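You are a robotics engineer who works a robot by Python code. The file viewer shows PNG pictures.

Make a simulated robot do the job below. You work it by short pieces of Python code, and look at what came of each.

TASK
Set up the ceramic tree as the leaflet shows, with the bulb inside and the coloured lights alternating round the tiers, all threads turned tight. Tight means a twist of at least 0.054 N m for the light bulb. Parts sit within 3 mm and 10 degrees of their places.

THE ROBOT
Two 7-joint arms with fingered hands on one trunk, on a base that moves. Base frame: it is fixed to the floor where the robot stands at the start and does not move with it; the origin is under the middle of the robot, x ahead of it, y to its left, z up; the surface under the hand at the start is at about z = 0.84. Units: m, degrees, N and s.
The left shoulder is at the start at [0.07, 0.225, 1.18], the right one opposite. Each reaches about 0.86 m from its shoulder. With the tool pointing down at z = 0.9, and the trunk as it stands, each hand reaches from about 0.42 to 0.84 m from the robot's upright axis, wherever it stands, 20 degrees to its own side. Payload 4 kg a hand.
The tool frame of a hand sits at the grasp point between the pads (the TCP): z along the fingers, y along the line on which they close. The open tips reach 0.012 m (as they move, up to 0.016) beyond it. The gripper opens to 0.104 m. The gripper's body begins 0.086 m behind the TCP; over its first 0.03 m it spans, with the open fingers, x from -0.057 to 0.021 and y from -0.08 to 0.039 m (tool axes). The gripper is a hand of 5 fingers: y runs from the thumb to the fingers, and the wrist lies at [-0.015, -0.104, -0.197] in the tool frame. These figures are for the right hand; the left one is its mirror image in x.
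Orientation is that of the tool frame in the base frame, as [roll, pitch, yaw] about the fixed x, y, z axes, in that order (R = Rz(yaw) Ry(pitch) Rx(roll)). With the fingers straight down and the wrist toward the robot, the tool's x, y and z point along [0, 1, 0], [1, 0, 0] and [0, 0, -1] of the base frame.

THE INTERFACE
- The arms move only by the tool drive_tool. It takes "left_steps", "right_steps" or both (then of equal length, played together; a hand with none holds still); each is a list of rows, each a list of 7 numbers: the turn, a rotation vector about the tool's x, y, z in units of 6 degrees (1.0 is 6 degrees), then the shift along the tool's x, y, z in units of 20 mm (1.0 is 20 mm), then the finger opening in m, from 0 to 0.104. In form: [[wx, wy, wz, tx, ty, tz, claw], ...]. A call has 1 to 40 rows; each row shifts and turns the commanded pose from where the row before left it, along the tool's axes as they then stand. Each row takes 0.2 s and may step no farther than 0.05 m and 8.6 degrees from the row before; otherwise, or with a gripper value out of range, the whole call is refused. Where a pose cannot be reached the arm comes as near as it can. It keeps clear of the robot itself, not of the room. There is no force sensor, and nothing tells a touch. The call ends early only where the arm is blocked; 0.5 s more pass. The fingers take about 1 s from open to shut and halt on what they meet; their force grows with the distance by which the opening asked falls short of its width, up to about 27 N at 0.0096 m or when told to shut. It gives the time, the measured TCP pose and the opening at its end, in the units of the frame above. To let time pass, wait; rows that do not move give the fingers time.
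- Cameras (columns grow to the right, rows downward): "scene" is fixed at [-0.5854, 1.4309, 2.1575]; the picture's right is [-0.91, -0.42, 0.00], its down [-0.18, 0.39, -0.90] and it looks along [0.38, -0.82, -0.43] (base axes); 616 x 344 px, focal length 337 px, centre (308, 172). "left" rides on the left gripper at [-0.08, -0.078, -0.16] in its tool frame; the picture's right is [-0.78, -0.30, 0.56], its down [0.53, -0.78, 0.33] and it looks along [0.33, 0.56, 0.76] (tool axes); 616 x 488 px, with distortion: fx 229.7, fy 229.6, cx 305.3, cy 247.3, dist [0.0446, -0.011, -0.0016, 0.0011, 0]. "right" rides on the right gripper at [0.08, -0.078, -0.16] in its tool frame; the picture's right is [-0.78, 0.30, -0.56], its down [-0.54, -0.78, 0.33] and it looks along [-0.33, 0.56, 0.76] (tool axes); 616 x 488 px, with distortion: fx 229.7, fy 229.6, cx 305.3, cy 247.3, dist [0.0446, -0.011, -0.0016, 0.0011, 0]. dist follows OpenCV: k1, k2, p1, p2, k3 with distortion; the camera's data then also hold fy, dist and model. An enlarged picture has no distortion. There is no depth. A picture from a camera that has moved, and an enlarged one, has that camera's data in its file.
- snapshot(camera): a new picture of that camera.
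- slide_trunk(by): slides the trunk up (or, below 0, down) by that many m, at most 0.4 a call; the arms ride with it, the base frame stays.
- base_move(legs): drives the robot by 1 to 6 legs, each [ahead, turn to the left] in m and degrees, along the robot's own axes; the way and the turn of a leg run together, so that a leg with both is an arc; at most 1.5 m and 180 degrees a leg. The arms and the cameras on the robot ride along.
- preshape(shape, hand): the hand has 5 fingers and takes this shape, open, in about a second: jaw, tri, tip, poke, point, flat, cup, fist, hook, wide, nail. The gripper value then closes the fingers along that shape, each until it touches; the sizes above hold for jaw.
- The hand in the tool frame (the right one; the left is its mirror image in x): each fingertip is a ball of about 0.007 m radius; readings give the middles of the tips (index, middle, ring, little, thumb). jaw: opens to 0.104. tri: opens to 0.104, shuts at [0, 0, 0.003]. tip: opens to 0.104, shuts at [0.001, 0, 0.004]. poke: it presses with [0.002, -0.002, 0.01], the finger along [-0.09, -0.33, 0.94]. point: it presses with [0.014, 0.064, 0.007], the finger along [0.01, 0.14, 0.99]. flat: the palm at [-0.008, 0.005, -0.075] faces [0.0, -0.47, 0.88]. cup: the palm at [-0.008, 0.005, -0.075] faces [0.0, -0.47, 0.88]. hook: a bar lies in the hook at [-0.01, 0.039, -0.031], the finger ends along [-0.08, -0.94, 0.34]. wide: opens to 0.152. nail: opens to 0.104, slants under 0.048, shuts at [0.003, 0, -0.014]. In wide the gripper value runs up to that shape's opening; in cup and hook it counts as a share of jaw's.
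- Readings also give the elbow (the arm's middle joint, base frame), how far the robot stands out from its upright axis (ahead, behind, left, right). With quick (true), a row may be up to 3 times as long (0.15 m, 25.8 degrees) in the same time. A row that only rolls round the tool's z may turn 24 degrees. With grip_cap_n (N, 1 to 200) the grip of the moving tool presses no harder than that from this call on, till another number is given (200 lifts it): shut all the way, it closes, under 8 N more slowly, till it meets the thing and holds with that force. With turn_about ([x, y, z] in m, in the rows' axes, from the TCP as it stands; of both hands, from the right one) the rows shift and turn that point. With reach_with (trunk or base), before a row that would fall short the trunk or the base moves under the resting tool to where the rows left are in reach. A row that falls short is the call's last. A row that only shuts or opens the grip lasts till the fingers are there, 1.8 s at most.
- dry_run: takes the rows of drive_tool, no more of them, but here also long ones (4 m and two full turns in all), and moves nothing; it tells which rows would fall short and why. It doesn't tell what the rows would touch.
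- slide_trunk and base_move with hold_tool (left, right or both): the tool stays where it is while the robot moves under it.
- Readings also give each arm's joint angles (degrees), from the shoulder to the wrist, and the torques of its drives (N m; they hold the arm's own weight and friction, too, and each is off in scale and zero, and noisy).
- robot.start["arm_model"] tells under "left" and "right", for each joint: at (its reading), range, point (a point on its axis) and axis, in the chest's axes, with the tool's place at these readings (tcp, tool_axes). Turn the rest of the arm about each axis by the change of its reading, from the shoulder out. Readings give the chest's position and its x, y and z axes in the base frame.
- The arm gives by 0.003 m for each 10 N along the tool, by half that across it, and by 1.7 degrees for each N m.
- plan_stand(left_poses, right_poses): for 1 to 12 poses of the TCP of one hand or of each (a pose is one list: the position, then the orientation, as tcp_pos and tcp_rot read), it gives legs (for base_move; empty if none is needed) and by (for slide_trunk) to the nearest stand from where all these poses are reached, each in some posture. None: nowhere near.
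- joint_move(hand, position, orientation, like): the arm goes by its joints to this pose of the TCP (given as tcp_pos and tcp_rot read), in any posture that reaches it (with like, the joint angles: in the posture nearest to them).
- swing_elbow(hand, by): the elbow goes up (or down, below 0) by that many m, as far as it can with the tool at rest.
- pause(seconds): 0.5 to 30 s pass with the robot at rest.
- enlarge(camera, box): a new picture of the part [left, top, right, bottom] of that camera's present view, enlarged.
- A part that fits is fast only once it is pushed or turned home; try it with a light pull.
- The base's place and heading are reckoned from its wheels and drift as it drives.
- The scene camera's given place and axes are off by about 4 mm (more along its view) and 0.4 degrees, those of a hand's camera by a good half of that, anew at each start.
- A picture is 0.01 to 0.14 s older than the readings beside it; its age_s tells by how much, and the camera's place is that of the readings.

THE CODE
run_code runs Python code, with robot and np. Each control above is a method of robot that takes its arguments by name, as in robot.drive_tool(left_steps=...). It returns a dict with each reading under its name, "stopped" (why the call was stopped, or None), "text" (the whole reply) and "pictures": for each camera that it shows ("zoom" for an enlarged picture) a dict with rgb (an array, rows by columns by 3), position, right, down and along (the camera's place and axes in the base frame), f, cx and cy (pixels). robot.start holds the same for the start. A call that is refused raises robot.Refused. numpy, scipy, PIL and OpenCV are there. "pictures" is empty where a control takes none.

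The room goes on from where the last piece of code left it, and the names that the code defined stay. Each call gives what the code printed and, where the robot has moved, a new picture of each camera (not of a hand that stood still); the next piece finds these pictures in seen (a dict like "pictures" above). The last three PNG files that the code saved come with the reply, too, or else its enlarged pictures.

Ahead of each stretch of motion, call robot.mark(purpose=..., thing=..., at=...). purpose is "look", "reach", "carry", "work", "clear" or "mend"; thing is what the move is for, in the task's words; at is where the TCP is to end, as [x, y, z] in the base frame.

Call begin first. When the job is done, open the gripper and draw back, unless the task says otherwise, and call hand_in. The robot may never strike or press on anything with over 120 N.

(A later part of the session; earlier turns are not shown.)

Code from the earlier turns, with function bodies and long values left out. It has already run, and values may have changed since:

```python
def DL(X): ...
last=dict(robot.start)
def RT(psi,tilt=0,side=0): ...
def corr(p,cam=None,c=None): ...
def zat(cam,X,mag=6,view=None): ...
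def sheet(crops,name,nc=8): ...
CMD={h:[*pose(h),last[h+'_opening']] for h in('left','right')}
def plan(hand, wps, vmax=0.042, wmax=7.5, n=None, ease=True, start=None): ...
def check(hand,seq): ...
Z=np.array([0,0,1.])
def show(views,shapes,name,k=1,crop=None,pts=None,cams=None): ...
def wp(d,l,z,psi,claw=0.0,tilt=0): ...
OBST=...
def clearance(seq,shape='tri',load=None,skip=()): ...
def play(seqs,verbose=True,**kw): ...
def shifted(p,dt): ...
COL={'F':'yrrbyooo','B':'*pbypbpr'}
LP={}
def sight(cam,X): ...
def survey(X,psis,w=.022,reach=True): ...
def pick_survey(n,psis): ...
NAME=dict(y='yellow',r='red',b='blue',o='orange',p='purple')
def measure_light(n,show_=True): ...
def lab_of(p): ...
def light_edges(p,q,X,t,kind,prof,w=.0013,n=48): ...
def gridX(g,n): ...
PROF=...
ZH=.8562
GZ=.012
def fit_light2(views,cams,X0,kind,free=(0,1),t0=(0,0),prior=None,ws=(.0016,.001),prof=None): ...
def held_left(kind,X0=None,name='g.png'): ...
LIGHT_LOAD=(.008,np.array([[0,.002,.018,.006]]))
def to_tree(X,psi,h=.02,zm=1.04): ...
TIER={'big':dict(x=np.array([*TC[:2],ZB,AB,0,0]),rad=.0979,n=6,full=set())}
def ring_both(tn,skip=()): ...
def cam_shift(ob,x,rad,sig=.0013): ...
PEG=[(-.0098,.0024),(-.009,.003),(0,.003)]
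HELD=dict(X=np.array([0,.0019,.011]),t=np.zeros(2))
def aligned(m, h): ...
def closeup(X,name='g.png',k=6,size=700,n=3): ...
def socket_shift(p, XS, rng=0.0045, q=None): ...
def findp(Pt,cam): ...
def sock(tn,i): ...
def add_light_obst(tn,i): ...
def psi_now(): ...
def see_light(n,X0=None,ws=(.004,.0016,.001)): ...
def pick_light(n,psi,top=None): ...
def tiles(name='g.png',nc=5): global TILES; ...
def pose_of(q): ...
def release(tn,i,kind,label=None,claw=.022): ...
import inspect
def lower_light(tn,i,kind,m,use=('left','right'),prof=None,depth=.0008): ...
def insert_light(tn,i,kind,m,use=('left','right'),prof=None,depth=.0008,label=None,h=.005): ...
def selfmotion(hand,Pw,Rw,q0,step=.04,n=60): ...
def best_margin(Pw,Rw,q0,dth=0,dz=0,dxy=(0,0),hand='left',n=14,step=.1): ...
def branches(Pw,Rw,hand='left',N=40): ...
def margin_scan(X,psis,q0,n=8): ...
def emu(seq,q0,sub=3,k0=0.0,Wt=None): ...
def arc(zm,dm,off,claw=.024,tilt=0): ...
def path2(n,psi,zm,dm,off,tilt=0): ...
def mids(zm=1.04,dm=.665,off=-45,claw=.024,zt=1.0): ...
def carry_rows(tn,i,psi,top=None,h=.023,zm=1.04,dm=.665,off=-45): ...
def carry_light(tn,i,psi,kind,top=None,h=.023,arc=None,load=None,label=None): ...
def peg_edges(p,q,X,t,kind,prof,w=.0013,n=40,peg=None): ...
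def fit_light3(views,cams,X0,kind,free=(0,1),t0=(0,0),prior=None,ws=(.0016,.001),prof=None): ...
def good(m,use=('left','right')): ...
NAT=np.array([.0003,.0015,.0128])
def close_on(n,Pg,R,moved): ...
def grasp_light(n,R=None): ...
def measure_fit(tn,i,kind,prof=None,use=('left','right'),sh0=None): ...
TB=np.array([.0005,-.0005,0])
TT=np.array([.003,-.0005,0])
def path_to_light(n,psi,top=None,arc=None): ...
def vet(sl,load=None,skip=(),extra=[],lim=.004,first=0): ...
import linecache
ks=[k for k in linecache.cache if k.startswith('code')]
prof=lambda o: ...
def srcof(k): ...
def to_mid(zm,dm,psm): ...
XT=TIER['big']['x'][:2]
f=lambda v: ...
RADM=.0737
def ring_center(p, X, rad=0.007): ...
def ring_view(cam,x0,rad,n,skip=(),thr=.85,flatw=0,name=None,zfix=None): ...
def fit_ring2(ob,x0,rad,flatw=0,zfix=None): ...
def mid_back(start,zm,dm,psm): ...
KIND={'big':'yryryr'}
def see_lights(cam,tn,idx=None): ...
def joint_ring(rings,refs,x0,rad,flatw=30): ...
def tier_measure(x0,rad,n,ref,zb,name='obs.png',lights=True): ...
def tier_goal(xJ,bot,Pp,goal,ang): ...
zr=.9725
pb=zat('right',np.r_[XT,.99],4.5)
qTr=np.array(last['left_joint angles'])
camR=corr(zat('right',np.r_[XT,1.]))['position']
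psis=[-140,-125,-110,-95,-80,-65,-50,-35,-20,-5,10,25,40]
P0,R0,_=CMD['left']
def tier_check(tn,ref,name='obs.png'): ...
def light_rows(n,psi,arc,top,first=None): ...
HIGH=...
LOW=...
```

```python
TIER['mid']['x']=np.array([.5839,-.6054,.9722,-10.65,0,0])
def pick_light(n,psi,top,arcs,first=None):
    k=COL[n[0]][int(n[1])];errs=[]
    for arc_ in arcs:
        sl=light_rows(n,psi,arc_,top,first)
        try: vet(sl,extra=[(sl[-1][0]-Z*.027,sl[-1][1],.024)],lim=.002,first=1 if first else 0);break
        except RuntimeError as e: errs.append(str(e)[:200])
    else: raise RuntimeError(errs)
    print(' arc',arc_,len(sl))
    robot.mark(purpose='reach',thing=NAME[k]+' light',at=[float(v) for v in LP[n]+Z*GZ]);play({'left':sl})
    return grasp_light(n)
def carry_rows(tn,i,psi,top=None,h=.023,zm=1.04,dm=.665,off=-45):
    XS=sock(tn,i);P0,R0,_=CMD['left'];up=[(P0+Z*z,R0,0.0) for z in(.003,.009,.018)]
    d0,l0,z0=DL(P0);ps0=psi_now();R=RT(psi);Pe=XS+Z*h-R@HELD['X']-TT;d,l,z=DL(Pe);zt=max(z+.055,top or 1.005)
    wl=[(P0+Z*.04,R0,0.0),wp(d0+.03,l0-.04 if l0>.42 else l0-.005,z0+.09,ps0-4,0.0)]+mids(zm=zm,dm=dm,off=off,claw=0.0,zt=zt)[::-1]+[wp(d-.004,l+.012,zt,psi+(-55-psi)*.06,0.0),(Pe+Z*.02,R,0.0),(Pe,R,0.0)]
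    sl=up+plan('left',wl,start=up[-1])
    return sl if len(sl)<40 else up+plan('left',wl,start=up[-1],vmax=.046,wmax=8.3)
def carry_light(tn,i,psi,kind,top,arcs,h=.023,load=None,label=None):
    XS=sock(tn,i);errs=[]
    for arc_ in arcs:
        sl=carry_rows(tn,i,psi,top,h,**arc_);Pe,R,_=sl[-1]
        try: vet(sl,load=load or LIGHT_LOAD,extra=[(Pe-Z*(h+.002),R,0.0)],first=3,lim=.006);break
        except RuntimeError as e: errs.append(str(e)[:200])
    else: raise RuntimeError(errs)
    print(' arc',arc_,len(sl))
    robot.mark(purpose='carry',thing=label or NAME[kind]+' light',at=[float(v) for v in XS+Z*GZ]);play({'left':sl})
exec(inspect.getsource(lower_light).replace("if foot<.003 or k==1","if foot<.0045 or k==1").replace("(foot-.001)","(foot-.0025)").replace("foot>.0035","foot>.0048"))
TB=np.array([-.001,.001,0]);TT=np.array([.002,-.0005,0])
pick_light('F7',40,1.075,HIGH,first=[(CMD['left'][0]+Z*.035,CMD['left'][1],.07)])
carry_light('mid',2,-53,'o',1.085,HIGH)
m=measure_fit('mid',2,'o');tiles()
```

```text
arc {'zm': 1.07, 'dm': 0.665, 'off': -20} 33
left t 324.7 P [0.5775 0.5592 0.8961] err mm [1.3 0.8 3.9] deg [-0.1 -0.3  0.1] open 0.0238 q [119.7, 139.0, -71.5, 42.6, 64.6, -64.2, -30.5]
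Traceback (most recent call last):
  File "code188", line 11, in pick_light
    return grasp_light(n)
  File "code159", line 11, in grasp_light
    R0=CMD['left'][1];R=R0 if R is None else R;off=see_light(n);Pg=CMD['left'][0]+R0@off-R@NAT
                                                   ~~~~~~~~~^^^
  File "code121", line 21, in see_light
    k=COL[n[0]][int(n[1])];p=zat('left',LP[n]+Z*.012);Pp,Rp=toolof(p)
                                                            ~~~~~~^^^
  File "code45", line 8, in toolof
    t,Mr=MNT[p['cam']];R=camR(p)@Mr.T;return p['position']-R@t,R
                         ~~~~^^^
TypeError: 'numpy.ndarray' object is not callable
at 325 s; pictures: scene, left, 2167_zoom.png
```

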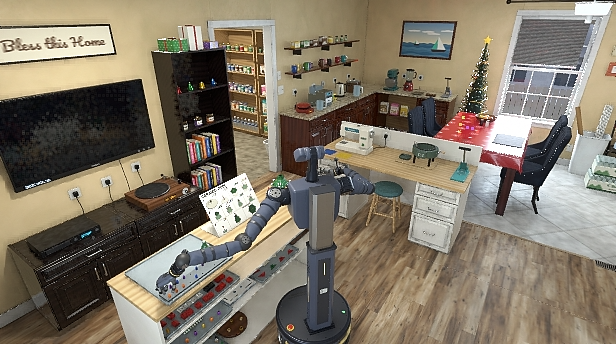

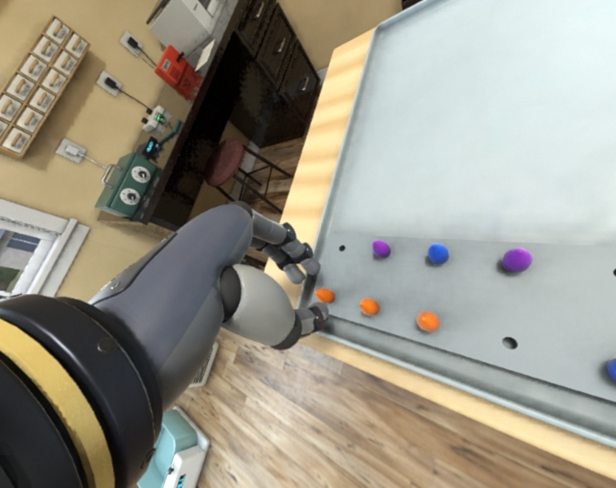

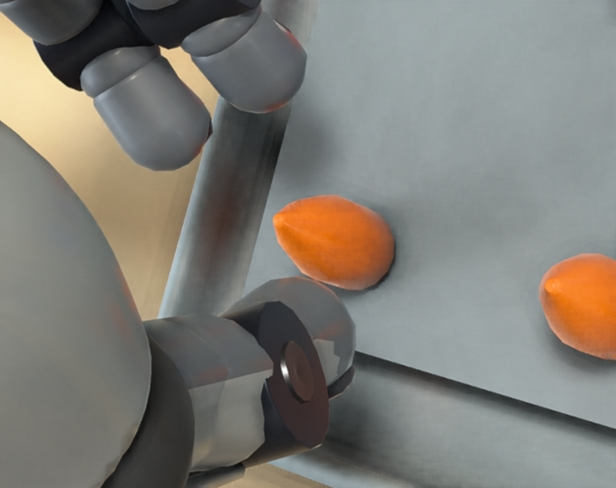

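```python
import re
CAMR=camR
for k in ks[::-1]:
    mm_=re.search(r'^def camR\(.*?(?=^\S)',srcof(k)+'\nX',re.S|re.M) or re.search(r'^camR=lambda.*$',srcof(k),re.M)
    if mm_: print(k,mm_.group(0));exec(mm_.group(0));break
grasp_light('F7')
carry_light('mid',2,-53,'o',1.085,HIGH)
m=measure_fit('mid',2,'o');tiles()
```

```text
code45 def camR(p): 
    R=np.array([p['right'],p['down'],p['along']]).T;U,_,Vt=np.linalg.svd(R);return U@Vt

  F7 moved [ 1.9 -1.1 -1. ] in tool [ 2.3  1.1 39.3] good 0.91 43
  F7 moved [ 1.3  1.9 -0.1] in tool [ 1.9  1.1 16.1] good 0.93 40
left t 327.3 P [0.5774 0.5609 0.8697] err mm [ 3.7 -0.2  3.8] deg [-0.  -0.1 -0.1] open 0.0069 q [122.2, 138.8, -72.7, 39.9, 64.2, -61.9, -33.1]
  held [ 0.8  0.3 13.2] lean [-4.  -1.1] 0.84 38 0.0069 [[-0.0095, 0.0076, 0.0042], [0.0088, 0.008, 0.0034], [0.0001, -0.0139, 0.0035]]
 arc {'zm': 1.07, 'dm': 0.665, 'off': -20} 38
left t 335.3 P [ 0.5321 -0.6594  1.0073] err mm [-0.9 -0.4 -0.9] deg [ 0.1 -0.2  0. ] open 0.0038 q [100.0, 11.0, -100.8, 74.6, 72.3, -59.7, 54.1]
  L[ 0.7 -0.6  0.5]/1.36 R[ 0.3 -0.4  0. ]/1.4 | in tool [ 1.4  1.1 13.2] lean [-1.2 -2.9] good 0.62 [36, 48] | tip to mouth [  0.8  -1.5 -11.1] foot 20.9
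at 335 s; pictures: scene, left, g.png
```

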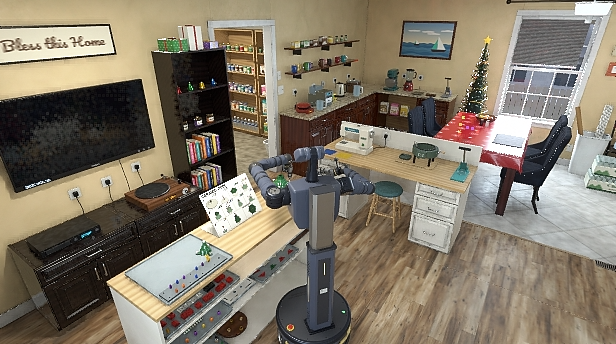

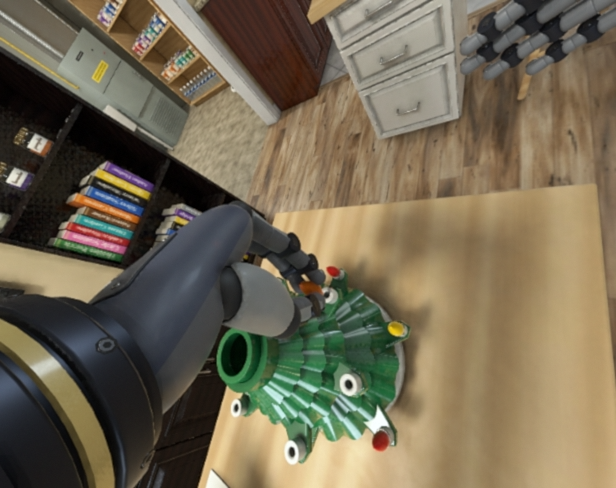

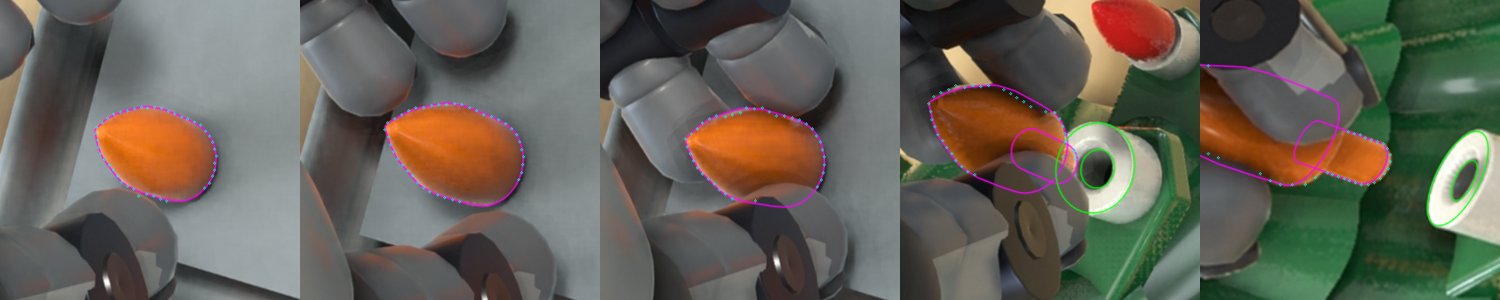

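```python
m=insert_light('mid',2,'o',m,depth=.0018);release('mid',2,'o');tiles()
```

```text
L[ 1.7 -0.2  1. ]/1.14 R[ 0.3 -0.6 -0.1]/1.35 | in tool [ 1.8  1.6 14.1] lean [-0.1  0.3] good 0.61 [36, 53] | tip to mouth [-1.  -1.1 -5.6] foot 15.4
  foot by arm 2.4 by picture 1.8 0.66 F [-0.2 -2.1 -1.9]
left t 339.2 P [ 0.5337 -0.6616  0.9889] err mm [ 0.3 -1.3  0.4] deg [ 0.1 -0.3 -0.1] open 0.0211 q [97.5, 12.9, -101.1, 76.8, 68.2, -55.8, 57.6]
at 339 s; pictures: scene, left, g.png
```

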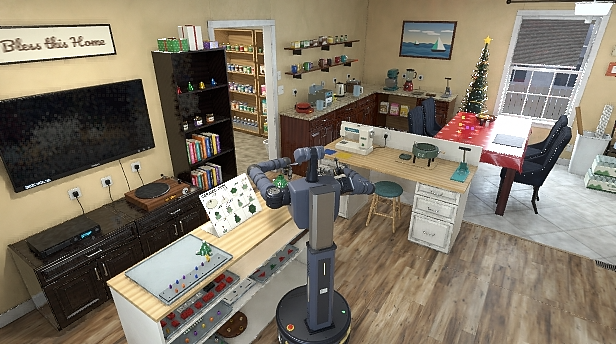

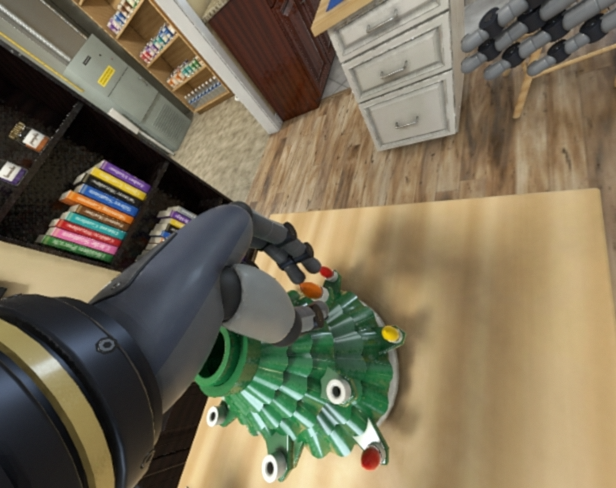

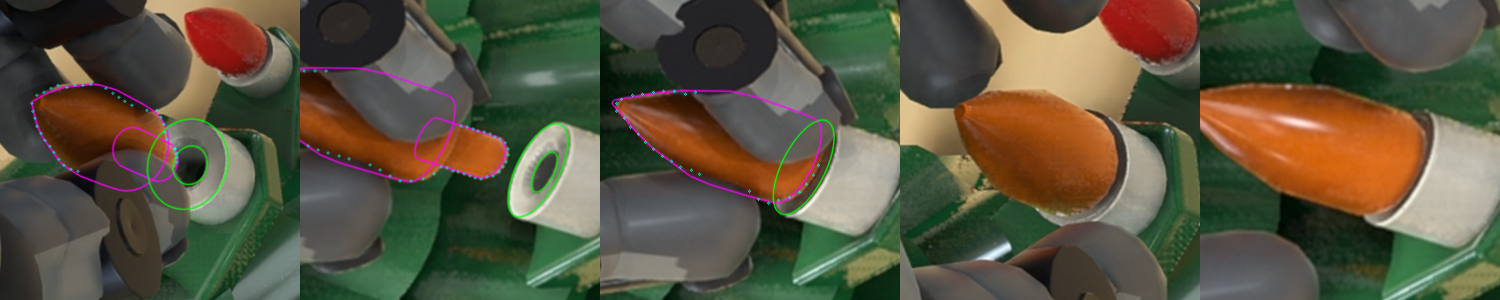

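```python
TB=np.array([.001,.0005,.002]);TT=np.array([.0015,-.0005,0])
pick_survey('F6',[20,30,40])
pick_light('F6',32,1.085,HIGH)
carry_light('mid',0,-80,'o',1.085,HIGH)
m=measure_fit('mid',0,'o');tiles()
```

```text
F6 20:7 30:8 40:10
 arc {'zm': 1.07, 'dm': 0.665, 'off': -20} 34
left t 346.5 P [0.5701 0.5173 0.8914] err mm [ 2.6 -0.3  1.2] deg [ 0.1 -0.3 -0.1] open 0.0224 q [137.3, 141.2, -57.5, 57.2, 44.4, -80.3, -39.9]
  F6 moved [ 1.7  1.2 -0.3] in tool [ 2.1  2.2 36.8] good 1.0 41
  F6 moved [ 0.9  1.1 -0.8] in tool [-0.3  2.1 16.4] good 0.88 40
left t 349.4 P [0.5697 0.5184 0.8708] err mm [ 1.4 -0.8  4.9] deg [ 0.1 -0.2 -0.1] open 0.0065 q [138.9, 141.6, -58.8, 55.2, 44.0, -77.6, -41.6]
  held [ 2.   1.1 12.8] lean [2.9 2.1] 0.78 32 0.0065 [[-0.009, 0.0071, 0.0037], [0.0097, 0.0107, 0.0028], [0.0004, -0.0107, 0.0023]]
 arc {'zm': 1.07, 'dm': 0.665, 'off': -20} 36
left t 357.0 P [ 0.656  -0.6159  1.0085] err mm [1.2 0.6 0.3] deg [ 0.2 -0.2  0. ] open 0.0064 q [93.9, 22.2, -92.5, 59.2, 98.7, -54.4, -9.0]
  L[ 1.9 -0.1  0.8]/1.48 R[ 0.2 -0.2  0.3]/0.91 | in tool [ 2.4  1.8 12.3] lean [-0.5 -4.2] good 0.75 [31, 26] | tip to mouth [ -2.1  -2.9 -14.1] foot 23.9
at 357 s; pictures: scene, left, g.png
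```

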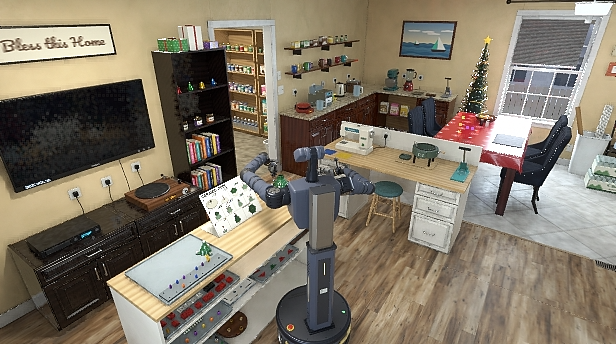

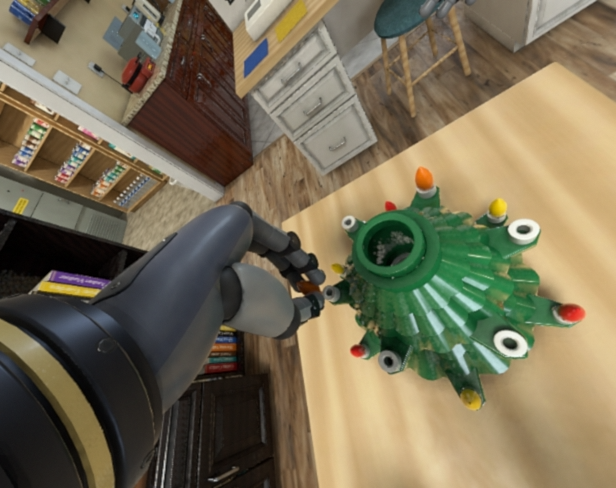

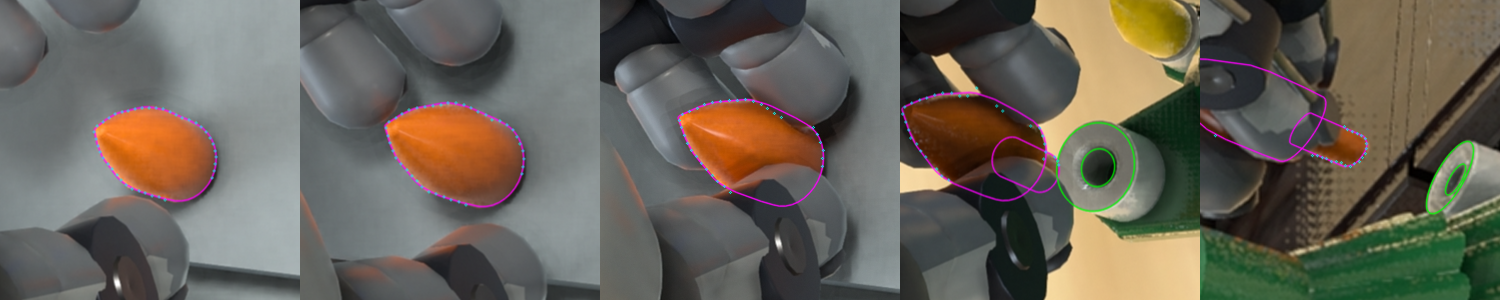

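```python
m=insert_light('mid',0,'o',m,depth=.0018);release('mid',0,'o');tiles()
```

```text
L[ 2.7 -0.2  1.3]/0.86 R[ 0.2 -0.2  0.3]/0.8 | in tool [ 2.9  1.2 12.8] lean [-0.3 -2.8] good 0.7 [30, 23] | tip to mouth [-1.1  0.4 -4.1] foot 13.9
  foot by arm 2.8 by picture 2.8 0.0 F [-0.3  0.3 -0.8]
left t 361.2 P [ 0.6518 -0.6189  0.9875] err mm [-0.2 -1.4  0.6] deg [-0.1 -0.1  0.2] open 0.022 q [90.6, 25.0, -91.7, 63.5, 96.7, -48.1, -7.8]
at 361 s; pictures: scene, left, g.png
```

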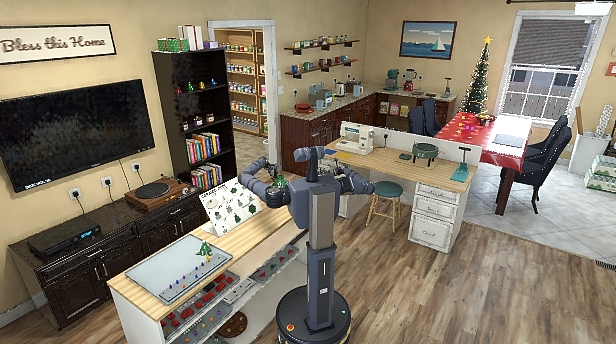

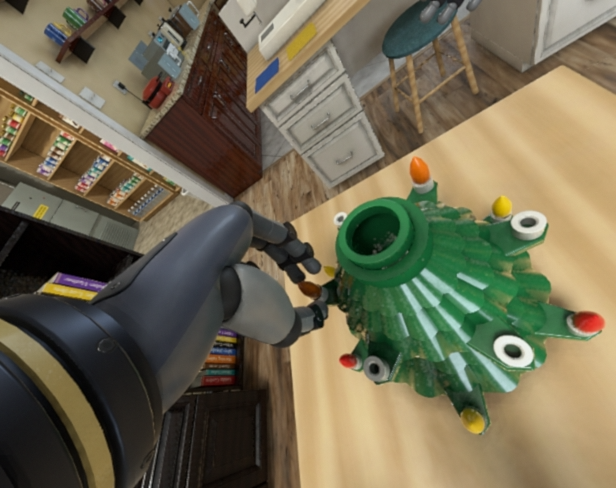

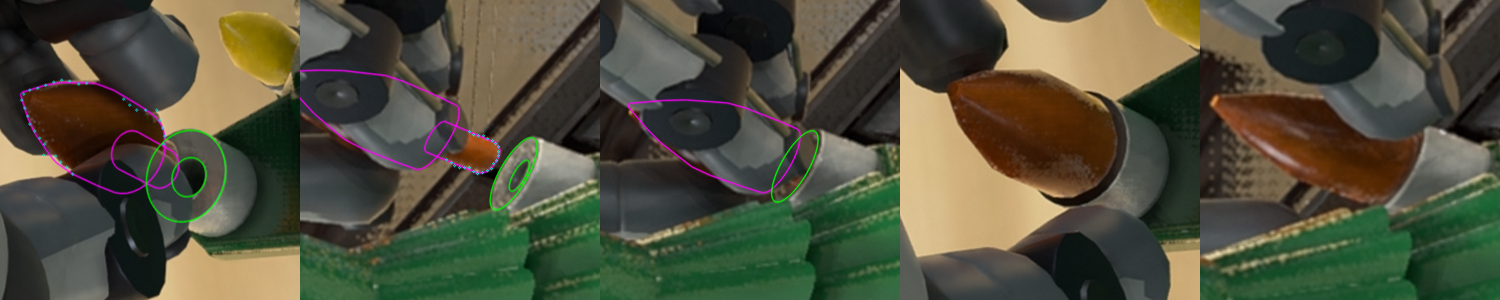

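```python
PSE=[-55.]
def mids(zm=1.04,dm=.665,off=-45,claw=.024,zt=1.0):
    pm=-4+off;pe=min(-37+off*.7,-37) if PSE[0]<-45 else .58*pm+.42*PSE[0]
    return [wp(dm-.005,-.26,max(zm,(zm+zt)/2),pe,claw),wp(dm,-.03,zm,pm,claw),wp(dm-.025,.20,max(zm-.015,1.005),32+off*.6 if off<-25 else (pm+32)/2,claw)]
_lr,_cr=light_rows,carry_rows
def light_rows(n,psi,arc,top,first=None): PSE[0]=psi_now();return _lr(n,psi,arc,top,first)
def carry_rows(tn,i,psi,*a,**k): PSE[0]=psi;return _cr(tn,i,psi,*a,**k)
HIGH=[dict(zm=1.08,dm=.675,off=-5)]+HIGH
pick_light('F5',32,1.085,HIGH)
carry_light('mid',4,36,'o',1.085,HIGH)
m=measure_fit('mid',4,'o');tiles()
```

```text
arc {'zm': 1.08, 'dm': 0.675, 'off': -5} 33
left t 368.3 P [0.5664 0.4774 0.8917] err mm [5.4 1.3 1.5] deg [ 0.3 -0.1 -0.2] open 0.0241 q [148.2, 144.4, -56.8, 71.9, 35.9, -88.5, -38.7]
  F5 moved [ 0.4  2.4 -2.1] in tool [ 2.1 -0.2 37. ] good 0.88 41
  F5 moved [ 0.7  0.3 -1.2] in tool [ 0.6  2.9 14.8] good 0.9 39
left t 371.3 P [0.5633 0.478  0.8704] err mm [3.5 0.  2.9] deg [ 0.4 -0.1 -0.1] open 0.0045 q [150.7, 145.2, -56.6, 70.8, 34.2, -86.8, -41.4]
  held [ 1.1  1.6 15. ] lean [1.  0.8] 0.77 35 0.0045 [[-0.0087, 0.0083, 0.0044], [0.0081, 0.0091, 0.0037], [0.0, -0.0122, 0.0027]]
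 arc {'zm': 1.08, 'dm': 0.675, 'off': -5} 33
left t 378.3 P [ 0.5558 -0.536   1.0045] err mm [-0.4  0.3 -3.7] deg [-0.  -0.4 -0.2] open 0.0035 q [110.2, 3.7, -116.1, 76.1, 90.8, -99.8, 136.8]
  L[-0.4  1.6  0.8]/1.22 R[-0.5  0.5 -0.1]/0.77 | in tool [ 0.8  1.5 13.7] lean [1.  0.9] good 0.57 [30, 30] | tip to mouth [ 2.5 -1.2 -8.7] foot 18.5
at 378 s; pictures: scene, left, g.png
```

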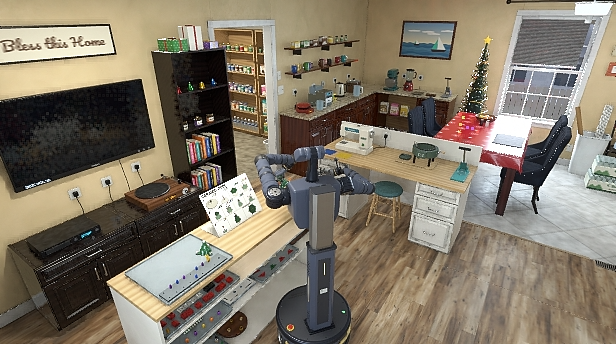

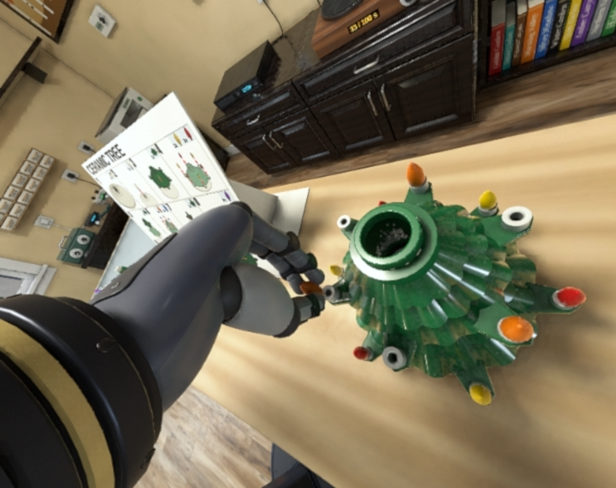

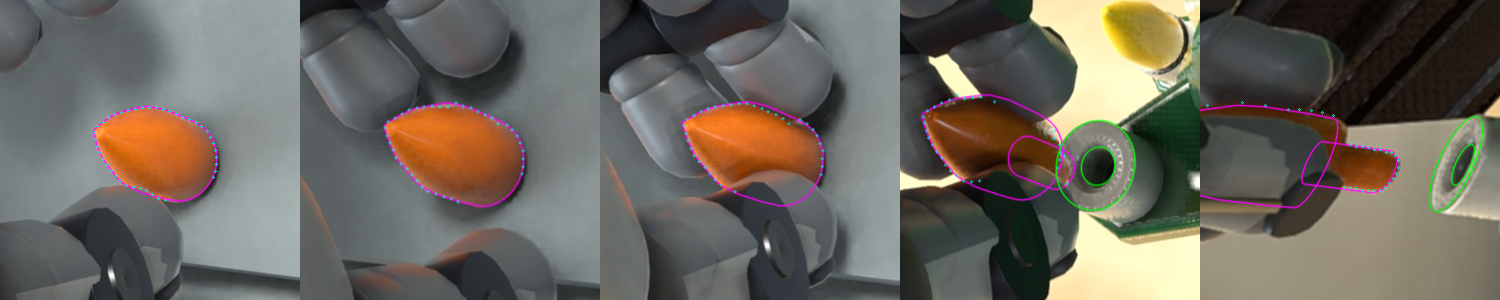

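```python
m=insert_light('mid',4,'o',m,depth=.0018);release('mid',4,'o');tiles()
```

```text
L[0.2 0.5 0.3]/1.1 R[-0.5  0.5 -0.1]/0.78 | in tool [ 0.7  1.3 14.9] lean [2.1 3.6] good 0.68 [26, 24] | tip to mouth [ 0.1  1.6 -7.9] foot 17.7
  L[0.4 0.  0.1]/1.08 R[-0.5  0.5 -0.1]/0.74 | in tool [-0.   0.1 13. ] lean [3.6 3.1] good 0.63 [29, 33] | tip to mouth [ 0.8  0.4 -5.1] foot 14.9
Traceback (most recent call last):
  File "code194", line 1, in <module>
    m=insert_light('mid',4,'o',m,depth=.0018);release('mid',4,'o');tiles()
  File "code128", line 26, in insert_light
    if not good(m,use): raise RuntimeError('poor measure')
                        ^^^^^^^^^^^^^^^^^^^^^^^^^^^^^^^^^^
RuntimeError: poor measure
at 380 s; pictures: scene, left, 2278_zoom.png, 2282_zoom.png, 2284_zoom.png
```

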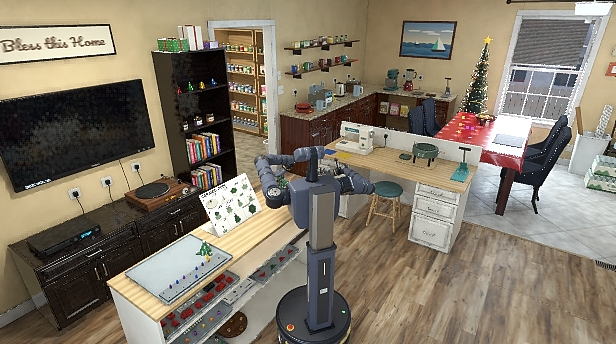

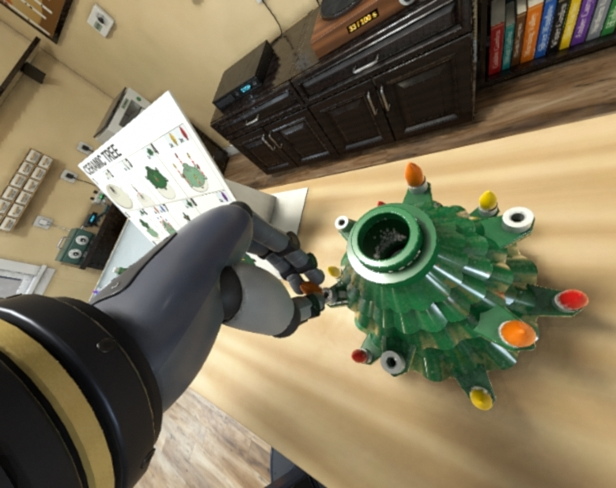

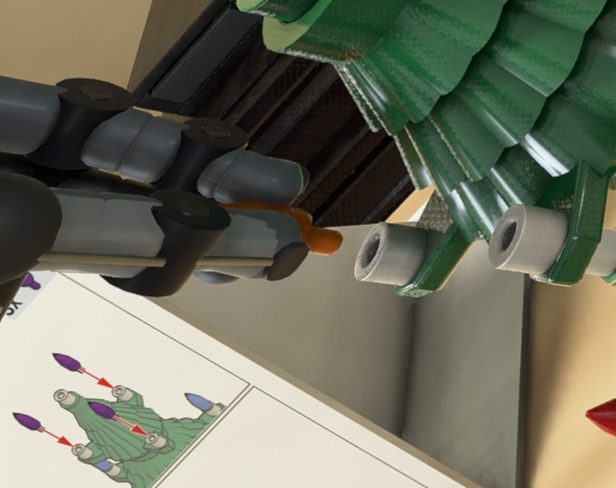

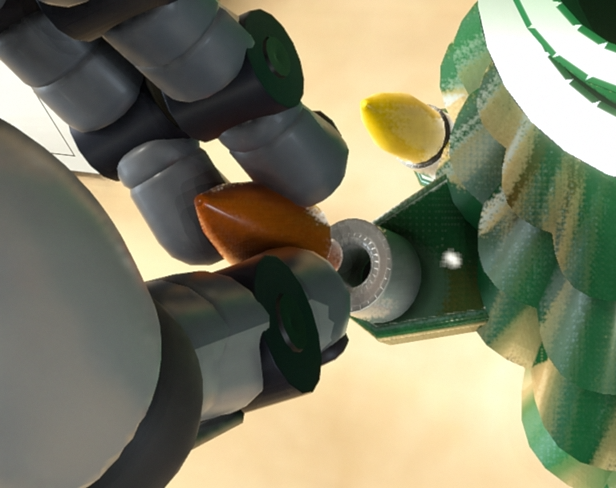

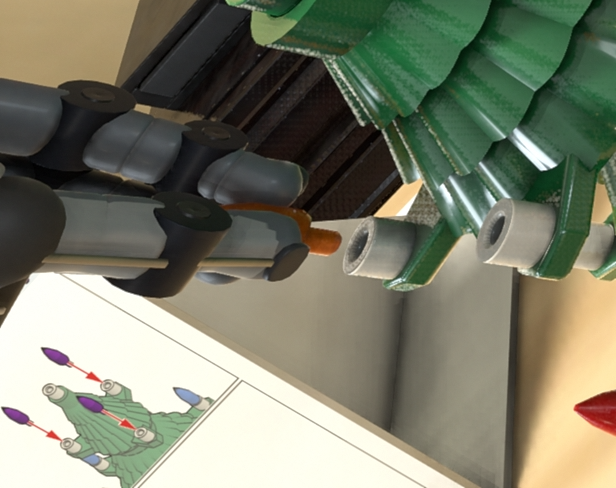

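```python
def good(m,use=('left','right')): return m['g']>=.45 and all(m['sc'][c]>(.5 if c=='left' else .62) for c in use) and min(m['n'])>=10
TILES=[];m=measure_fit('mid',4,'o')
if good(m) and np.hypot(*m['err'][:2])<.0016:
    lower_light('mid',4,'o',m,depth=.002);release('mid',4,'o')
tiles()
```

```text
L[0.4 0.  0.1]/1.07 R[-0.5  0.4 -0.1]/0.72 | in tool [ 0.6  1.6 13.8] lean [0.2 1.3] good 0.58 [29, 30] | tip to mouth [-0.9 -1.1 -4.2] foot 14.0
  foot by arm 1.5 by picture 1.5 0.0 F [-1.1  1.1 -0. ]
left t 382.6 P [ 0.5578 -0.537   0.9884] err mm [-0.3  0.  -0.2] deg [ 0.  -0.3 -0.3] open 0.0204 q [108.3, 3.5, -116.7, 76.0, 89.5, -98.8, 137.6]
at 383 s; pictures: scene, left, g.png
```

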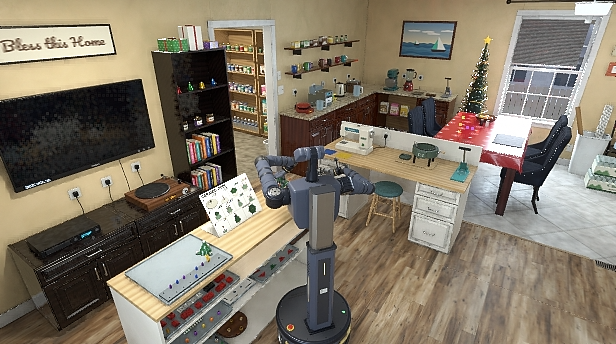

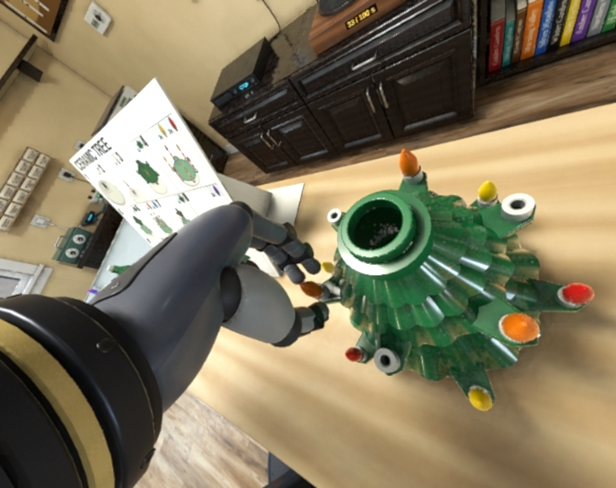

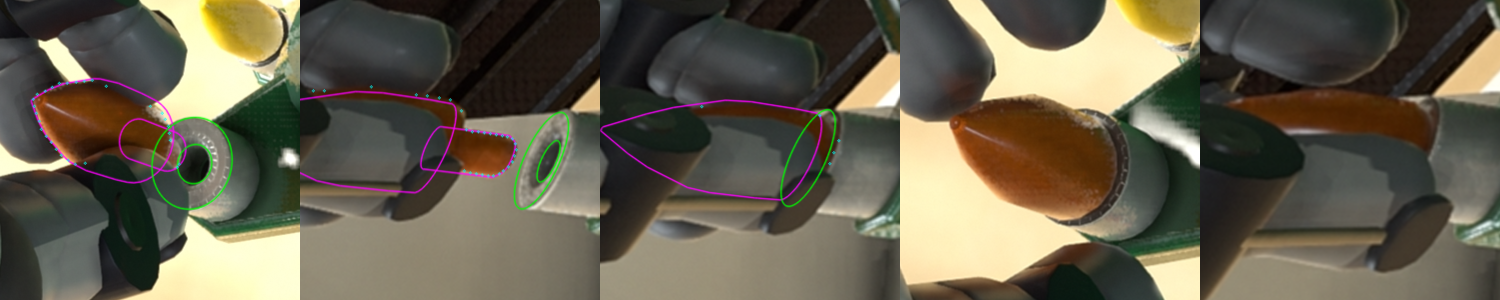

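```python
pick_light('B5',20,1.085,HIGH)
carry_light('mid',5,-22,'b',1.085,HIGH)
HELD['X']=np.array([.0005,.0015,.013])
m=measure_fit('mid',5,'b',use=('left',));tiles()
XS=sock('mid',5);p=zat('right',XS+Z*.025);y=m['y']
show([p],[(PROF,y[:3],y[3:]),(PEG,y[:3],y[3:]),(XS,.007)],'a.png',k=2,crop=(XS+Z*.025,600))
```

```text
arc {'zm': 1.08, 'dm': 0.675, 'off': -5} 30
left t 389.2 P [0.6129 0.4695 0.8953] err mm [2.7 0.9 5.1] deg [ 0.2  0.  -0.3] open 0.0219 q [127.5, 144.6, -75.6, 62.8, 66.4, -74.5, -37.0]
  B5 moved [ 0.7 -0.3 -0.3] in tool [ 1.7  1.  38.5] good 0.96 48
  B5 moved [0.8 0.  0.3] in tool [ 1.   2.6 16.1] good 0.93 42
left t 391.5 P [0.6113 0.4699 0.8698] err mm [ 0.9 -0.9  4.2] deg [ 0.2  0.  -0.3] open 0.002 q [129.6, 145.1, -77.3, 60.5, 66.0, -72.1, -39.5]
  held [-0.   1.  12.9] lean [0.1 1.5] 0.74 35 0.002 [[-0.0095, 0.0079, 0.0054], [0.0089, 0.0084, 0.0041], [0.0, -0.0107, 0.0034]]
 arc {'zm': 1.08, 'dm': 0.675, 'off': -5} 33
left t 398.6 P [ 0.6292 -0.5489  1.0093] err mm [ 0.5 -1.   1.1] deg [ 0.2 -0.2 -0.3] open 0.002 q [101.2, 26.8, -101.4, 89.3, 63.2, -75.9, 80.9]
  L[1.1 0.8 0.7]/1.39 | in tool [ 1.7  1.2 13. ] lean [ 2.6 -4.6] good 0.46 [28] | tip to mouth [  0.3  -2.4 -14.3] foot 24.0
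at 399 s; pictures: scene, left, g.png, a.png
```

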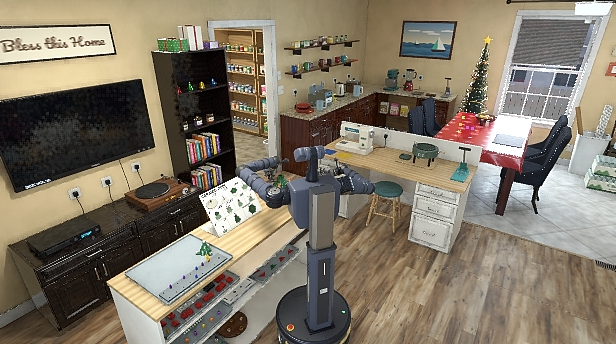

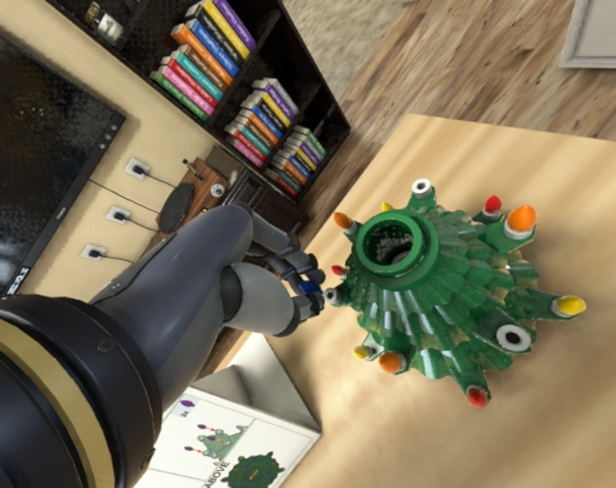

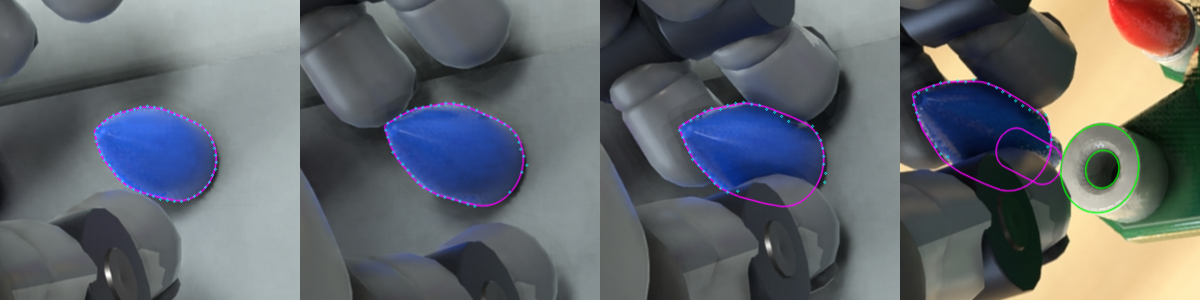

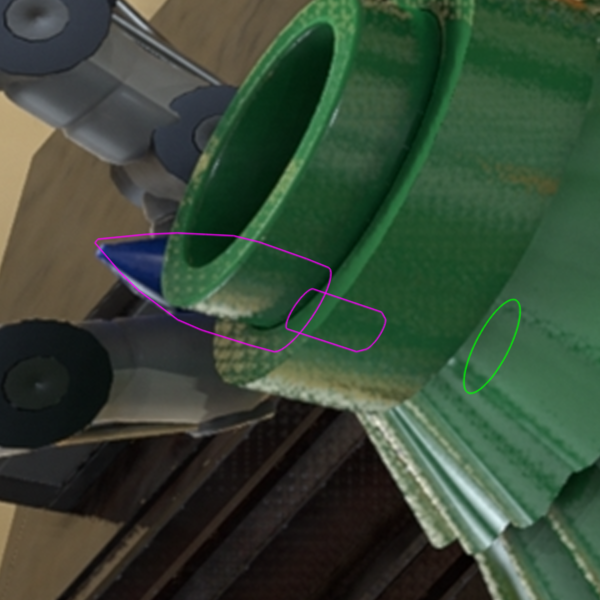

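```python
SH0={'right':np.array([-.0003,.0003,0])}
HELD['t']=np.zeros(2);HELD['X']=np.array([.0005,.0015,.013])
m=measure_fit('mid',5,'b',sh0=SH0);m=measure_fit('mid',5,'b',sh0=SH0);TILES=[]
def bigview(m,cam='left',name='b.png',gain=1.8,prof=None):
    XS=m['XS'];y=m['y'];Xc=(y[:3]+XS)/2+Z*.008;p=zat(cam,Xc);p=dict(p);p['rgb']=np.clip(255*(p['rgb']/255.)**(1/gain),0,255).astype(np.uint8)
    show([p],[(prof or PROF,y[:3],y[3:]),(PEG,y[:3],y[3:]),(XS,.007),(XS-Z*.001,.003)],name,k=3,crop=(Xc,900),cams=[shifted(p,m['sh'][cam])])
bigview(m)
```

```text
L[1.1 0.8 0.7]/1.38 R[-0.3  0.3  0. ]/9 | in tool [ 1.6  2.3 13.4] lean [ 0.2 -2. ] good 0.55 [32, 10] | tip to mouth [ -1.1  -1.3 -13.8] foot 23.6
  L[1.  0.8 0.7]/1.39 R[-0.3  0.3  0. ]/9 | in tool [ 1.6  2.3 13.4] lean [ 0.2 -1.9] good 0.61 [31, 10] | tip to mouth [ -1.   -1.2 -13.8] foot 23.6
at 399 s; pictures: b.png
```

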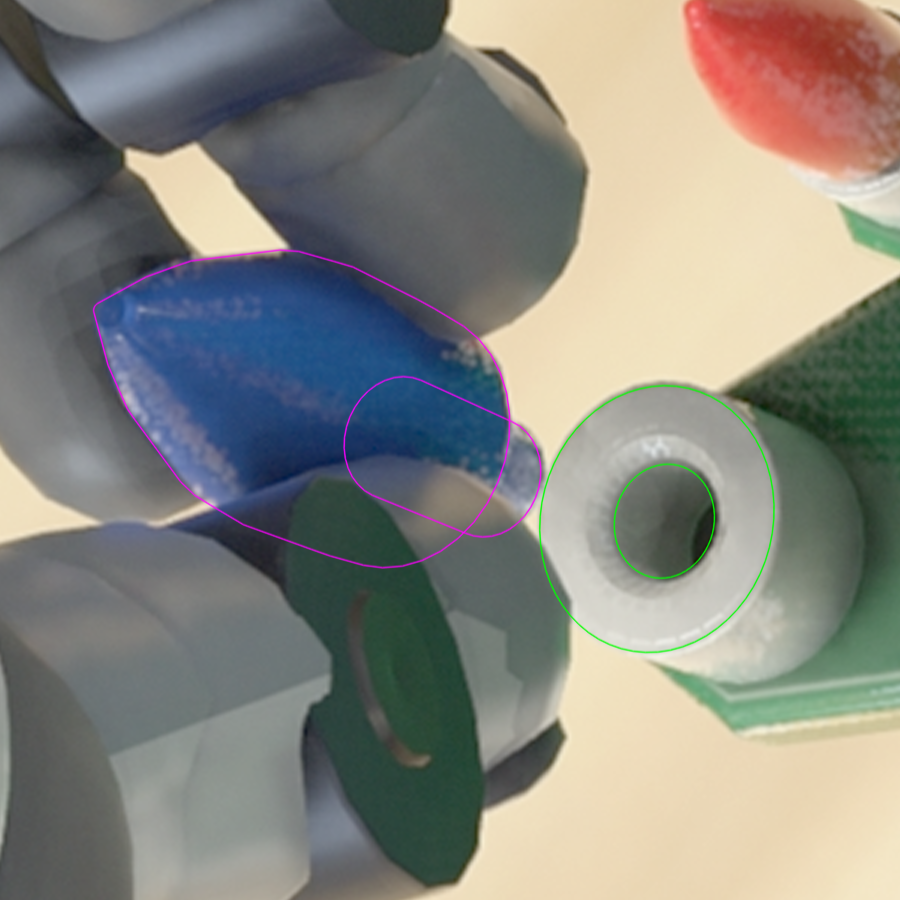

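```python
exec(inspect.getsource(globals()['measure_fit']).replace("[.001,.001,.0001,.04,.04]","[.0004,.0004,.0001,.012,.012]")) if False else None
_src=srcof([k for k in linecache.cache if k.startswith('code') and 'def measure_fit' in srcof(k) and '[.001,.001,.0001,.04,.04]' in srcof(k) and 'if False' not in srcof(k)][-1])
_src=_src[_src.index('def measure_fit'):_src.index("m=insert_light('big',5")].replace("[.001,.001,.0001,.04,.04]","[.0003,.0003,.0001,.008,.008]");exec(_src)
XS=m['XS'];robot.mark(purpose='work',thing='blue light',at=[float(v) for v in XS+Z*GZ])
P1,R1,dR=aligned(m,.005);HELD['t']=HELD['t']*(0 if np.abs(dR-np.eye(3)).max()>1e-9 else 1)
play({'left':plan('left',[(P1,R1,0.0)],vmax=.005,wmax=2)})
m=measure_fit('mid',5,'b',use=('left',));bigview(m);TILES=[]
```

```text
left t 399.6 P [ 0.6259 -0.548   0.9997] err mm [-1.7  0.4  0.3] deg [ 0.5 -0.1 -0.3] open 0.002 q [100.0, 27.7, -101.7, 91.1, 60.7, -74.6, 83.4]
  L[2.  0.9 1.3]/0.81 | in tool [ 1.7  2.3 13.4] lean [ 0.2 -0.6] good 0.71 [31] | tip to mouth [ 0.6 -1.4 -3.5] foot 13.3
at 400 s; pictures: scene, left, b.png
```

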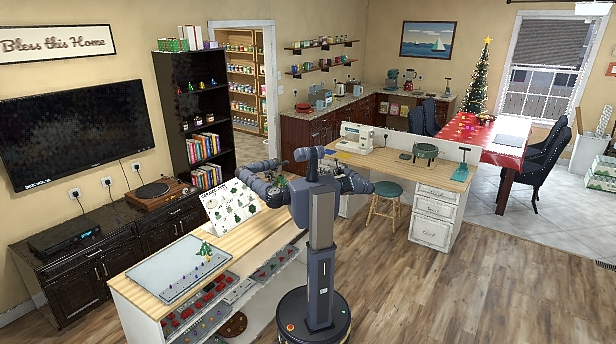

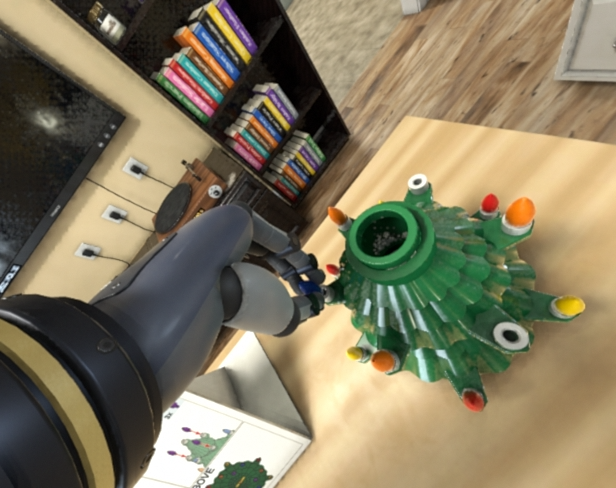

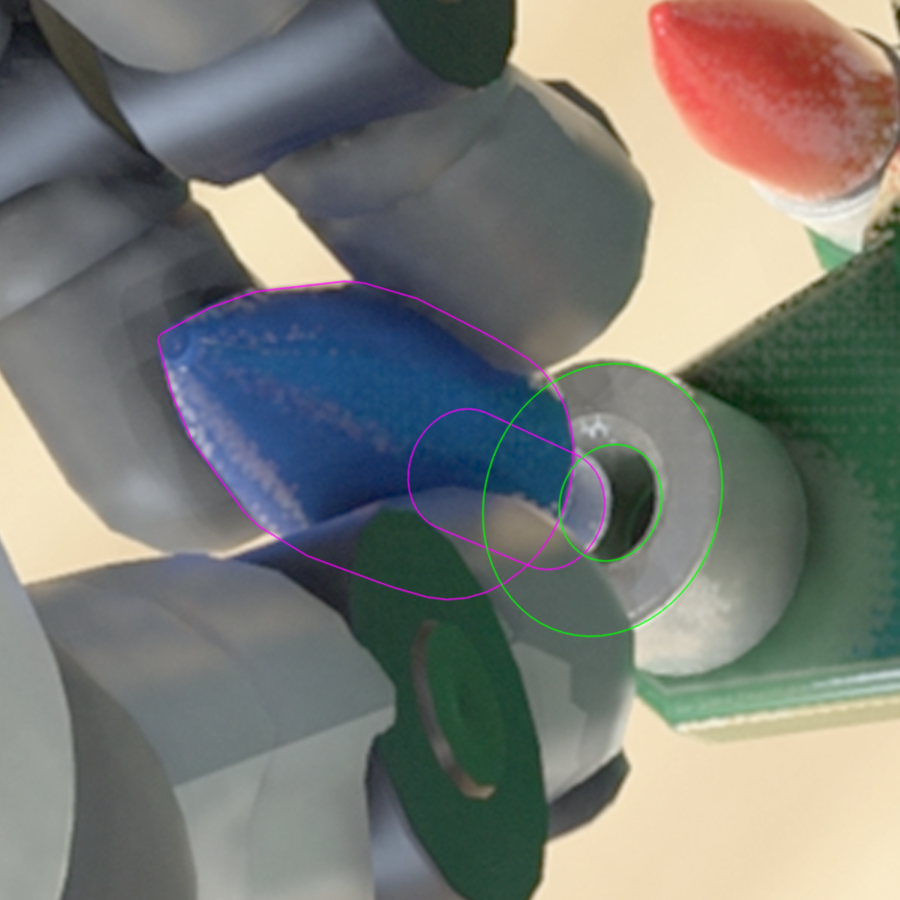

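```python
lower_light('mid',5,'b',m,use=('left',),depth=.002)
p=zat('left',XS+Z*.008);p['rgb']=np.clip(255*(p['rgb']/255.)**(1/1.8),0,255).astype(np.uint8);show([p],[(PROF,XS+Z*.002,np.zeros(2)),(XS,.007)],'b.png',k=2,crop=(XS+Z*.008,600),cams=[shifted(p,m['sh']['left'])])
```

```text
foot by arm 2.2 by picture 2.2 0 F [-0.  -0.2 -0.9]
at 401 s; pictures: scene, left, b.png
```

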